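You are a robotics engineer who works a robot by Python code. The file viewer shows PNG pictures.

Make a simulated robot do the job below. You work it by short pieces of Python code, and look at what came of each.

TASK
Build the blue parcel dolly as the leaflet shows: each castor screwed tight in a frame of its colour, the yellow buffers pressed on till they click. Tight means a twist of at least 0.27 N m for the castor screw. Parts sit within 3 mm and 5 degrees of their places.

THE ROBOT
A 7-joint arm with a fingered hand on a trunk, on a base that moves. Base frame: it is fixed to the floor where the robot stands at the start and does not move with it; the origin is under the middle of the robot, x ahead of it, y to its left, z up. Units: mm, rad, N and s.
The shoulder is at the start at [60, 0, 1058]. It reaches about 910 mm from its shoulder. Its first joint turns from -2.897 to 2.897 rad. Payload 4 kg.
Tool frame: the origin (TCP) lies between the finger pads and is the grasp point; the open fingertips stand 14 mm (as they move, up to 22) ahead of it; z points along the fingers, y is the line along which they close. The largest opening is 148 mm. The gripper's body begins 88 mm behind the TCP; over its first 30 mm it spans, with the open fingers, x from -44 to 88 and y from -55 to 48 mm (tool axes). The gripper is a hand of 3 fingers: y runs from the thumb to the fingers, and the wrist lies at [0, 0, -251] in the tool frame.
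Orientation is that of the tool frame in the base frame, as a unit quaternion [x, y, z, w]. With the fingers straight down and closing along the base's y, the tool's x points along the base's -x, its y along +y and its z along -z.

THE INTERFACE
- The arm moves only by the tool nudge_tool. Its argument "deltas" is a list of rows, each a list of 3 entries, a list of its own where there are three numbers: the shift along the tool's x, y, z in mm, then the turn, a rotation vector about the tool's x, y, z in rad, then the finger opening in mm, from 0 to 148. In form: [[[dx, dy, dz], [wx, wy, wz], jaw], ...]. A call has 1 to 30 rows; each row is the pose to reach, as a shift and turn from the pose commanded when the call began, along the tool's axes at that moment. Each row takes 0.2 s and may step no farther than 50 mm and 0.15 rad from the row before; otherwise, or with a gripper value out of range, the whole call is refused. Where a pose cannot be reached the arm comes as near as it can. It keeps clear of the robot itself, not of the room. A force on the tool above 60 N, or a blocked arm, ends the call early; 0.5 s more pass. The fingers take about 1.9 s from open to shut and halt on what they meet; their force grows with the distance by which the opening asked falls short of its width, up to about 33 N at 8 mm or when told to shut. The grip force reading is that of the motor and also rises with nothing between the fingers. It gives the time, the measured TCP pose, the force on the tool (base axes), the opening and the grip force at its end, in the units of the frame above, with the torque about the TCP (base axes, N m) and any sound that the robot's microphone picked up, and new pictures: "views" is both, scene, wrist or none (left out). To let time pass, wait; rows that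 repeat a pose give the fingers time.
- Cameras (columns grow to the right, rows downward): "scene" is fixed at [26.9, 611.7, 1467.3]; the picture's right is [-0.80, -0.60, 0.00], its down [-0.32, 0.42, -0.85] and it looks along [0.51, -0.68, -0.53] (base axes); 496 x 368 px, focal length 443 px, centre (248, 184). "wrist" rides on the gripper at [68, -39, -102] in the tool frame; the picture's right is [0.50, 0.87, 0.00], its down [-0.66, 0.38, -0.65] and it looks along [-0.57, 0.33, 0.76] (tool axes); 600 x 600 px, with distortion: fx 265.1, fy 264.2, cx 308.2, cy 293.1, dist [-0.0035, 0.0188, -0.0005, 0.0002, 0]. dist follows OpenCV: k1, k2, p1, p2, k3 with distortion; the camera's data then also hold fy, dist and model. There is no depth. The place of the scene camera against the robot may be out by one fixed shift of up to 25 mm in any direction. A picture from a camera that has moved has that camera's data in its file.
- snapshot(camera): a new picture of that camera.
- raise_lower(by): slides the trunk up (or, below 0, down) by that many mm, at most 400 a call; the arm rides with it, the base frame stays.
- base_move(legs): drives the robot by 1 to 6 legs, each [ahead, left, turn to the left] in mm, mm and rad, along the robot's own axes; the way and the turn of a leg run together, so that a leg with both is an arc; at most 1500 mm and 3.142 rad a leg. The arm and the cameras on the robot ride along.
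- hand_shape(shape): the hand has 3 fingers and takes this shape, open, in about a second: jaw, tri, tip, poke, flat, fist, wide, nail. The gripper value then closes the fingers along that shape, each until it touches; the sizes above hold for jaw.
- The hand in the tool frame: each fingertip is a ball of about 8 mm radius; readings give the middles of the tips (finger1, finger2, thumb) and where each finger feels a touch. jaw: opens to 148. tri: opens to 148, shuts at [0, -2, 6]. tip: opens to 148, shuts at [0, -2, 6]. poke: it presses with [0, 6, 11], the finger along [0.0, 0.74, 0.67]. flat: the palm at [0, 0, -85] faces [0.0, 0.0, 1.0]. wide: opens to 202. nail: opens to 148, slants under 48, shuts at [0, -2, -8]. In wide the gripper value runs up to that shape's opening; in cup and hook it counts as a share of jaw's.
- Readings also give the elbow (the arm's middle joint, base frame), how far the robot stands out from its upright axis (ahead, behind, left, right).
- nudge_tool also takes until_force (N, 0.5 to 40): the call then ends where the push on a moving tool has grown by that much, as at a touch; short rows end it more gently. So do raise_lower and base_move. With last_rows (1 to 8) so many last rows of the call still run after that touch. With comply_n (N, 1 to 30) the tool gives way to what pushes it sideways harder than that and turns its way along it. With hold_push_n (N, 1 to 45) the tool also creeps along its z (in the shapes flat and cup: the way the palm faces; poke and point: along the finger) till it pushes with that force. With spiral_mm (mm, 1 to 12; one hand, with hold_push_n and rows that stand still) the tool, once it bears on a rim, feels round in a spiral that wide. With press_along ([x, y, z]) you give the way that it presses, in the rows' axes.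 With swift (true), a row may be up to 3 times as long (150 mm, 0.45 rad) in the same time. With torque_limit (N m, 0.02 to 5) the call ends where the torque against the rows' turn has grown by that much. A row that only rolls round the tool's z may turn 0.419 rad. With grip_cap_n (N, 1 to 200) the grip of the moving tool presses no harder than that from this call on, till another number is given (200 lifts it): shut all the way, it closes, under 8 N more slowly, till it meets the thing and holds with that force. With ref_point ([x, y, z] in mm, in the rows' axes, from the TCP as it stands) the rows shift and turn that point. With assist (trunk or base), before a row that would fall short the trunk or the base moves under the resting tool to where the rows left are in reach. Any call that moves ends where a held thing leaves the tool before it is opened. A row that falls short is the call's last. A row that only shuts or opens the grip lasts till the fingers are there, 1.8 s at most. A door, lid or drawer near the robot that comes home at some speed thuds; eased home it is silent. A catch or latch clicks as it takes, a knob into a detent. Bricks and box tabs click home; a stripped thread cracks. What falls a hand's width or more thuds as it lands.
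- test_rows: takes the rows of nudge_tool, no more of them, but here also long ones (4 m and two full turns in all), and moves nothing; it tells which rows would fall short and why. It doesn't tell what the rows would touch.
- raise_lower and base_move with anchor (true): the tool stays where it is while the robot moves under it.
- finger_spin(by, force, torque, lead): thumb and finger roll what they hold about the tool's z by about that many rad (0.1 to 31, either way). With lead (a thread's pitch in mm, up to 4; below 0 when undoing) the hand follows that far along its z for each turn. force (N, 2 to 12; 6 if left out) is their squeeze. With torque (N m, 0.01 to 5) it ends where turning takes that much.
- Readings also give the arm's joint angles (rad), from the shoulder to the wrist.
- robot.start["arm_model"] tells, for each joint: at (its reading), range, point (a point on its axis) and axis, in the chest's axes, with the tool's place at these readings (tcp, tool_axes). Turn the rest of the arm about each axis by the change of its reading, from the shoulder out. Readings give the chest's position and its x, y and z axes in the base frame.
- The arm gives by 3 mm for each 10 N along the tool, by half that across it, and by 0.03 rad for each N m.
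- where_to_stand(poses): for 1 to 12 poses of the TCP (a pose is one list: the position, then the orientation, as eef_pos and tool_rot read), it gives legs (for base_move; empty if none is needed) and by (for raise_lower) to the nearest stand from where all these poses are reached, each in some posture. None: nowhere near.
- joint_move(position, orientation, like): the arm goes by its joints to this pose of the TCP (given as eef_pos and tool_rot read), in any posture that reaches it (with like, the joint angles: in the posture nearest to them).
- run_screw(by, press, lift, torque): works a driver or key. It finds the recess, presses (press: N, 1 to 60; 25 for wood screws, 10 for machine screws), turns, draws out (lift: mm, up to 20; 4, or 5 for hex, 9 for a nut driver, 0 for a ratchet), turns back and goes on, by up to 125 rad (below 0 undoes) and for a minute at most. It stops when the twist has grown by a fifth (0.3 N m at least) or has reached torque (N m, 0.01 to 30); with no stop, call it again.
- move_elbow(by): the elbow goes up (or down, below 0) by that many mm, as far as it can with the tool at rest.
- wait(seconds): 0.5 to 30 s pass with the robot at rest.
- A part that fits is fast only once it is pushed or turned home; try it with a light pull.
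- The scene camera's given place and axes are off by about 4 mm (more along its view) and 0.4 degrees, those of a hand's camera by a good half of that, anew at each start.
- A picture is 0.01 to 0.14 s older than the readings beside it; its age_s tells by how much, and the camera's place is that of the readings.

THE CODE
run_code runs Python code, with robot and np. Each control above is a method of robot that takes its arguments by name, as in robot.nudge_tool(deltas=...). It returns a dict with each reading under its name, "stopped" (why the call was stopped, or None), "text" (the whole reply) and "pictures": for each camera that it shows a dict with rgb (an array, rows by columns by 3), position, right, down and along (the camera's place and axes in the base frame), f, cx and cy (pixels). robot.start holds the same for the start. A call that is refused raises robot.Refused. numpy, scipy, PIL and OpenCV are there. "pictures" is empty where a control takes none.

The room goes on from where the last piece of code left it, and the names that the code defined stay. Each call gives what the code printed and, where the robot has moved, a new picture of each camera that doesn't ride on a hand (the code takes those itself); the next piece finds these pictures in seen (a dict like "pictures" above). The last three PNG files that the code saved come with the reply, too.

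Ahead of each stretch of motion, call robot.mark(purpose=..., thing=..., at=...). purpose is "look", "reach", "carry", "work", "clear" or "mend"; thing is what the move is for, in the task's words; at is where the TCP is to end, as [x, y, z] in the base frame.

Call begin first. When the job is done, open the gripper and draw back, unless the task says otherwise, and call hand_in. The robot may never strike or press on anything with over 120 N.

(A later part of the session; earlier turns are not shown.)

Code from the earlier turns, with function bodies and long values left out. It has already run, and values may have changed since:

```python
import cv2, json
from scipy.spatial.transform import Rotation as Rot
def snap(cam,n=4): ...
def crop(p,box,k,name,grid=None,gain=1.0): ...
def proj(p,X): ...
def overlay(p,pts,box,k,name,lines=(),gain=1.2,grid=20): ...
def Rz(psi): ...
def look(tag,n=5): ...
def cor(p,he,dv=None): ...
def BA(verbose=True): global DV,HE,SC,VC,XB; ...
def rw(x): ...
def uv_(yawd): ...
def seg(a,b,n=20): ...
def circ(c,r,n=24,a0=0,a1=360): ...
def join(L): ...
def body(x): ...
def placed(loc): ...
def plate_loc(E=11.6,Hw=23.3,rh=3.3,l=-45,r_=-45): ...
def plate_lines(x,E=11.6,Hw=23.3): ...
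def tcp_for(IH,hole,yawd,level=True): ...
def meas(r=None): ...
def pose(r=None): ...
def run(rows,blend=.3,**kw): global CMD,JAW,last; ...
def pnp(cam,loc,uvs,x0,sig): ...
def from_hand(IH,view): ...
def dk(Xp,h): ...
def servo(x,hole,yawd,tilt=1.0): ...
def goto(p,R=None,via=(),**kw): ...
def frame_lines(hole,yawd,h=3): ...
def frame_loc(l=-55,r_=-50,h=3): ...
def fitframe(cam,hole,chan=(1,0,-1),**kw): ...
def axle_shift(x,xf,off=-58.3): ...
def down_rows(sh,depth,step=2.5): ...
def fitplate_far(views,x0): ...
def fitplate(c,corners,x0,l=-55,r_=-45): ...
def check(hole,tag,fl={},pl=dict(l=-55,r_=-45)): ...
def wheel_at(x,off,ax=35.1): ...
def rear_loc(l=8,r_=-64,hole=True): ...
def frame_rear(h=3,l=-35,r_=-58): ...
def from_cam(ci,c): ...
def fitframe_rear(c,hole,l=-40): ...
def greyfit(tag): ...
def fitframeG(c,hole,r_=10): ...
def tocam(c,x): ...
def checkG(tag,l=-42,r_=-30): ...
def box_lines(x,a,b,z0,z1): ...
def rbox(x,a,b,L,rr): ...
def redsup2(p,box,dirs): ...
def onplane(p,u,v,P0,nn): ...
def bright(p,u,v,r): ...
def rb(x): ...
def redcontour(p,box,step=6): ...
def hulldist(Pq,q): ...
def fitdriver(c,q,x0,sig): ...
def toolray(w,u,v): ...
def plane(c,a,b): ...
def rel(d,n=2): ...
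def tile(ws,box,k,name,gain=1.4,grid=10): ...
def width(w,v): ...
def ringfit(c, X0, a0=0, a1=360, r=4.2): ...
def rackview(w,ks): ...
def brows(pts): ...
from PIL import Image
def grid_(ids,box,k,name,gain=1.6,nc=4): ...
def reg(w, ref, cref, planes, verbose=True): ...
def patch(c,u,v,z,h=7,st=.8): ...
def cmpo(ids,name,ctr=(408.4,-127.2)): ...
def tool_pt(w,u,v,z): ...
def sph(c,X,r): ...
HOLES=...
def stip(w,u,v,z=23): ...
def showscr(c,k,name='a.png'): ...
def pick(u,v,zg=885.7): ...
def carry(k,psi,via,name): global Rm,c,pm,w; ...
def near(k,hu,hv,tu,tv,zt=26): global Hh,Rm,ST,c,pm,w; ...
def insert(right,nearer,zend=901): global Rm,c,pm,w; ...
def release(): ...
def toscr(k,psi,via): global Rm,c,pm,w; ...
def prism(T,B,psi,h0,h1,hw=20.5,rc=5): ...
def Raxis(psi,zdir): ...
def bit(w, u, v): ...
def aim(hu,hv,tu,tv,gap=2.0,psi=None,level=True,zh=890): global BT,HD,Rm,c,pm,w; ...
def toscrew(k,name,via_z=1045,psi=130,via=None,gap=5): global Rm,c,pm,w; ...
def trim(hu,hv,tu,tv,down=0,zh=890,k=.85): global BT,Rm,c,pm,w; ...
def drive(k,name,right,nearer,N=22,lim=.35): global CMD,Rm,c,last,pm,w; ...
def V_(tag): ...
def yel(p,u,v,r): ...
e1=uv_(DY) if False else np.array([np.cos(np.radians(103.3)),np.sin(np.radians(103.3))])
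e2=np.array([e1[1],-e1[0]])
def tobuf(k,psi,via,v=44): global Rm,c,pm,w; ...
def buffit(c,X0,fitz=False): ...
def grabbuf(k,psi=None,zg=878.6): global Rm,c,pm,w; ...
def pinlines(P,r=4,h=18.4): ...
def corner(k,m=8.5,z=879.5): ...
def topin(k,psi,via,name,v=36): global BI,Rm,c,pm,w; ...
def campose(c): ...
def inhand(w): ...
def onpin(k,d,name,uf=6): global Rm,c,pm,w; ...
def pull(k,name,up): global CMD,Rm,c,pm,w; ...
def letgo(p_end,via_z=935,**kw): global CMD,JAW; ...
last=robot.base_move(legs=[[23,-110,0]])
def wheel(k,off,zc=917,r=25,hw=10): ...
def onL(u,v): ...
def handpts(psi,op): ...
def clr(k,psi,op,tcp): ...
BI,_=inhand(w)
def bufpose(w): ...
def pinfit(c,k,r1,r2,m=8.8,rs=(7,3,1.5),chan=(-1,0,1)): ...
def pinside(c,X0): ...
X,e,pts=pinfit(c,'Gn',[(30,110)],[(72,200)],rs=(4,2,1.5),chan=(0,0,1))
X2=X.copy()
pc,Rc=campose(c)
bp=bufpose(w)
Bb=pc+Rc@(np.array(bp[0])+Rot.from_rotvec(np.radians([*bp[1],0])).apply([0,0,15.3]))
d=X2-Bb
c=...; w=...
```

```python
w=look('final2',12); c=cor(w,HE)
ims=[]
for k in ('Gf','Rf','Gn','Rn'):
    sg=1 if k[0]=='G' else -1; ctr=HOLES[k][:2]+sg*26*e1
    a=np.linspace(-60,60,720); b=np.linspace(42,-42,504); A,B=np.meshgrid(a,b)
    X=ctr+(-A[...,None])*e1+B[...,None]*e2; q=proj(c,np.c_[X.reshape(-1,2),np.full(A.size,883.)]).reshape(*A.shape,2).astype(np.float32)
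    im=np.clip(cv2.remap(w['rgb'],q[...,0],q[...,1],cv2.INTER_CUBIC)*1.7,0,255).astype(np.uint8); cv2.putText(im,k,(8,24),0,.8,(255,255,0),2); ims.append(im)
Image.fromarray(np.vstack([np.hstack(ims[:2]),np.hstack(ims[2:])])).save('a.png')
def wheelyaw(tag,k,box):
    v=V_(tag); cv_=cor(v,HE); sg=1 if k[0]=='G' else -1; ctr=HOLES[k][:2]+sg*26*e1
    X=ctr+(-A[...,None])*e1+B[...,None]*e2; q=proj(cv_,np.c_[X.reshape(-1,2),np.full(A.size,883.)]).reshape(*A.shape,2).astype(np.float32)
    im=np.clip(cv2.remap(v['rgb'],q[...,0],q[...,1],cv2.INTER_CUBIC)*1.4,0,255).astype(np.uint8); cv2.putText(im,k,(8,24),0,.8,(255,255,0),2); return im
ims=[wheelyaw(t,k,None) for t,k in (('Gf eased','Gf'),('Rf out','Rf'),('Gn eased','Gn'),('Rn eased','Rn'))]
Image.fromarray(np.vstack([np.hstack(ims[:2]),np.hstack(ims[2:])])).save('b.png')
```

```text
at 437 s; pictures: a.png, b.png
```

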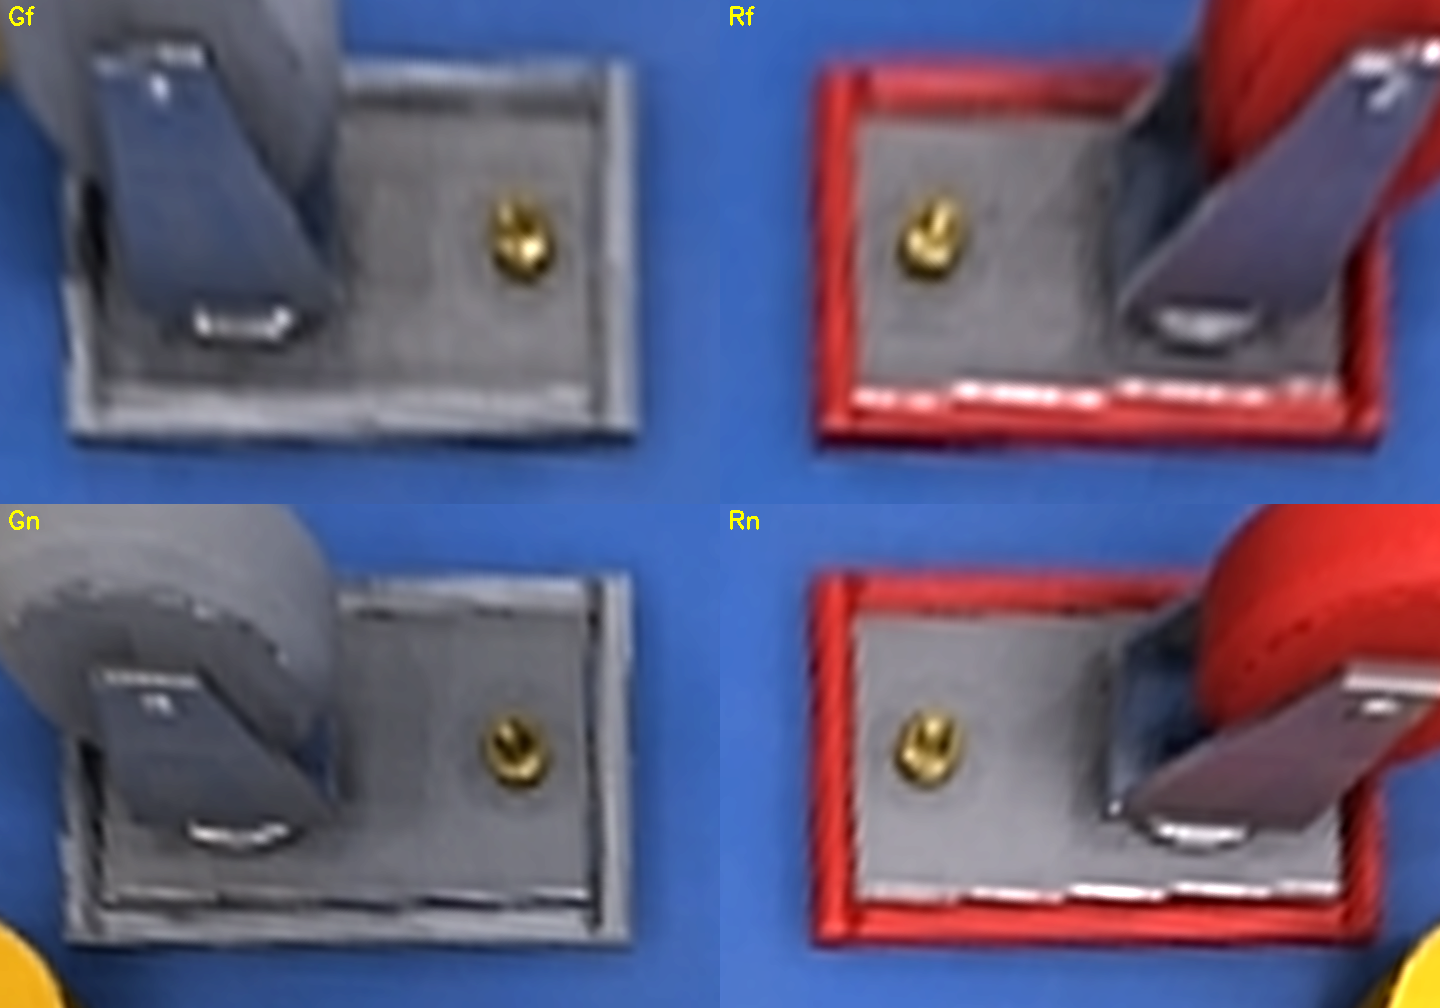

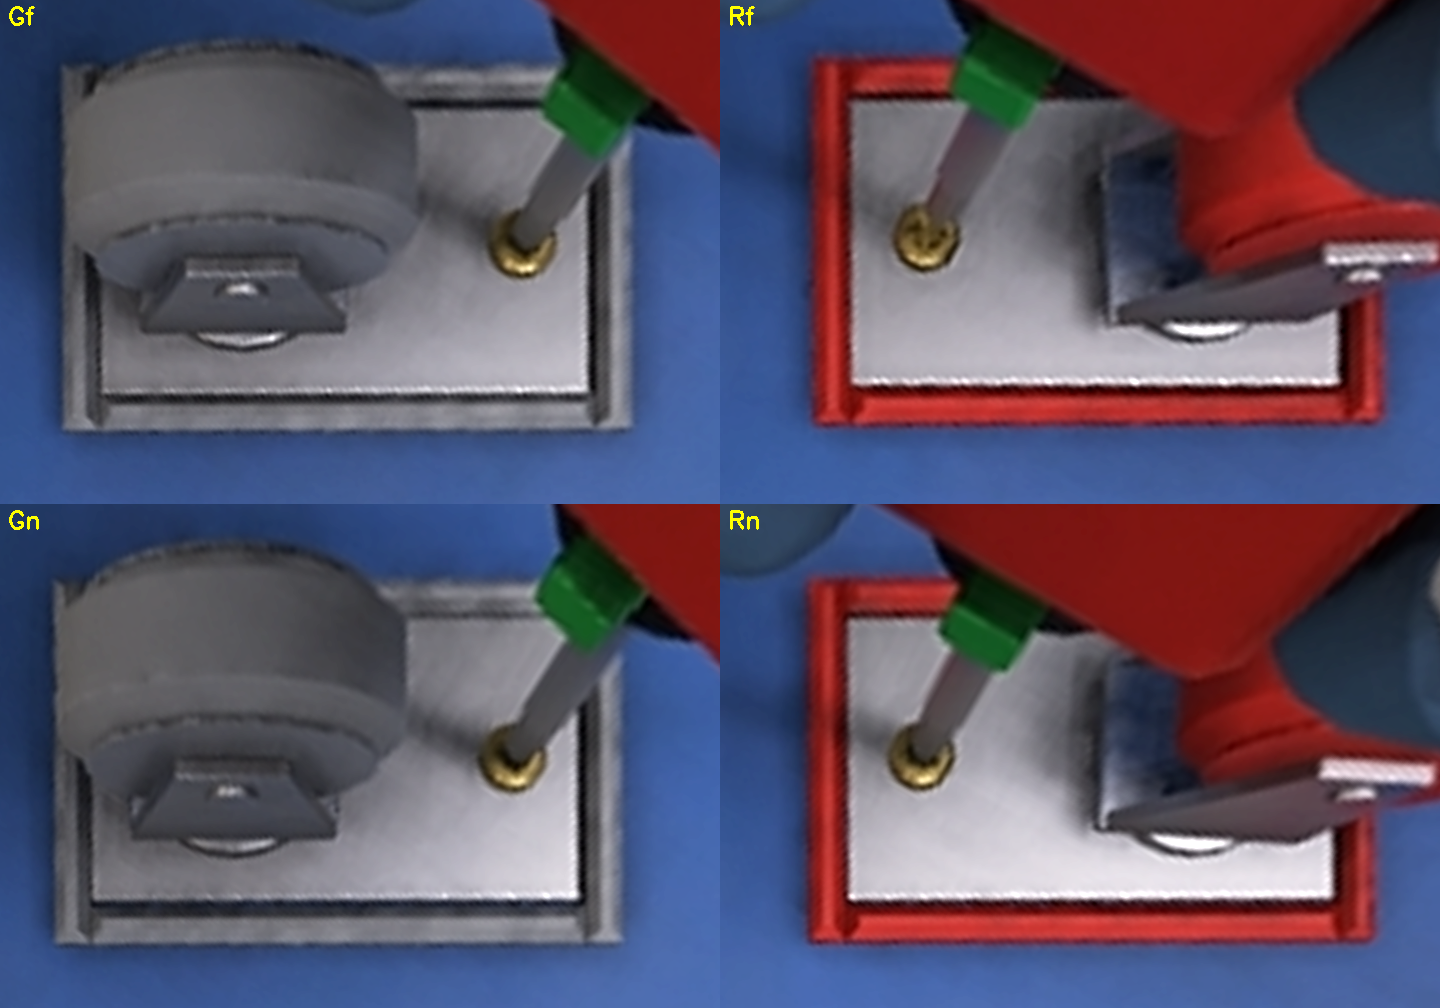

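Request:
hand_in()

```text
Handed in.
```

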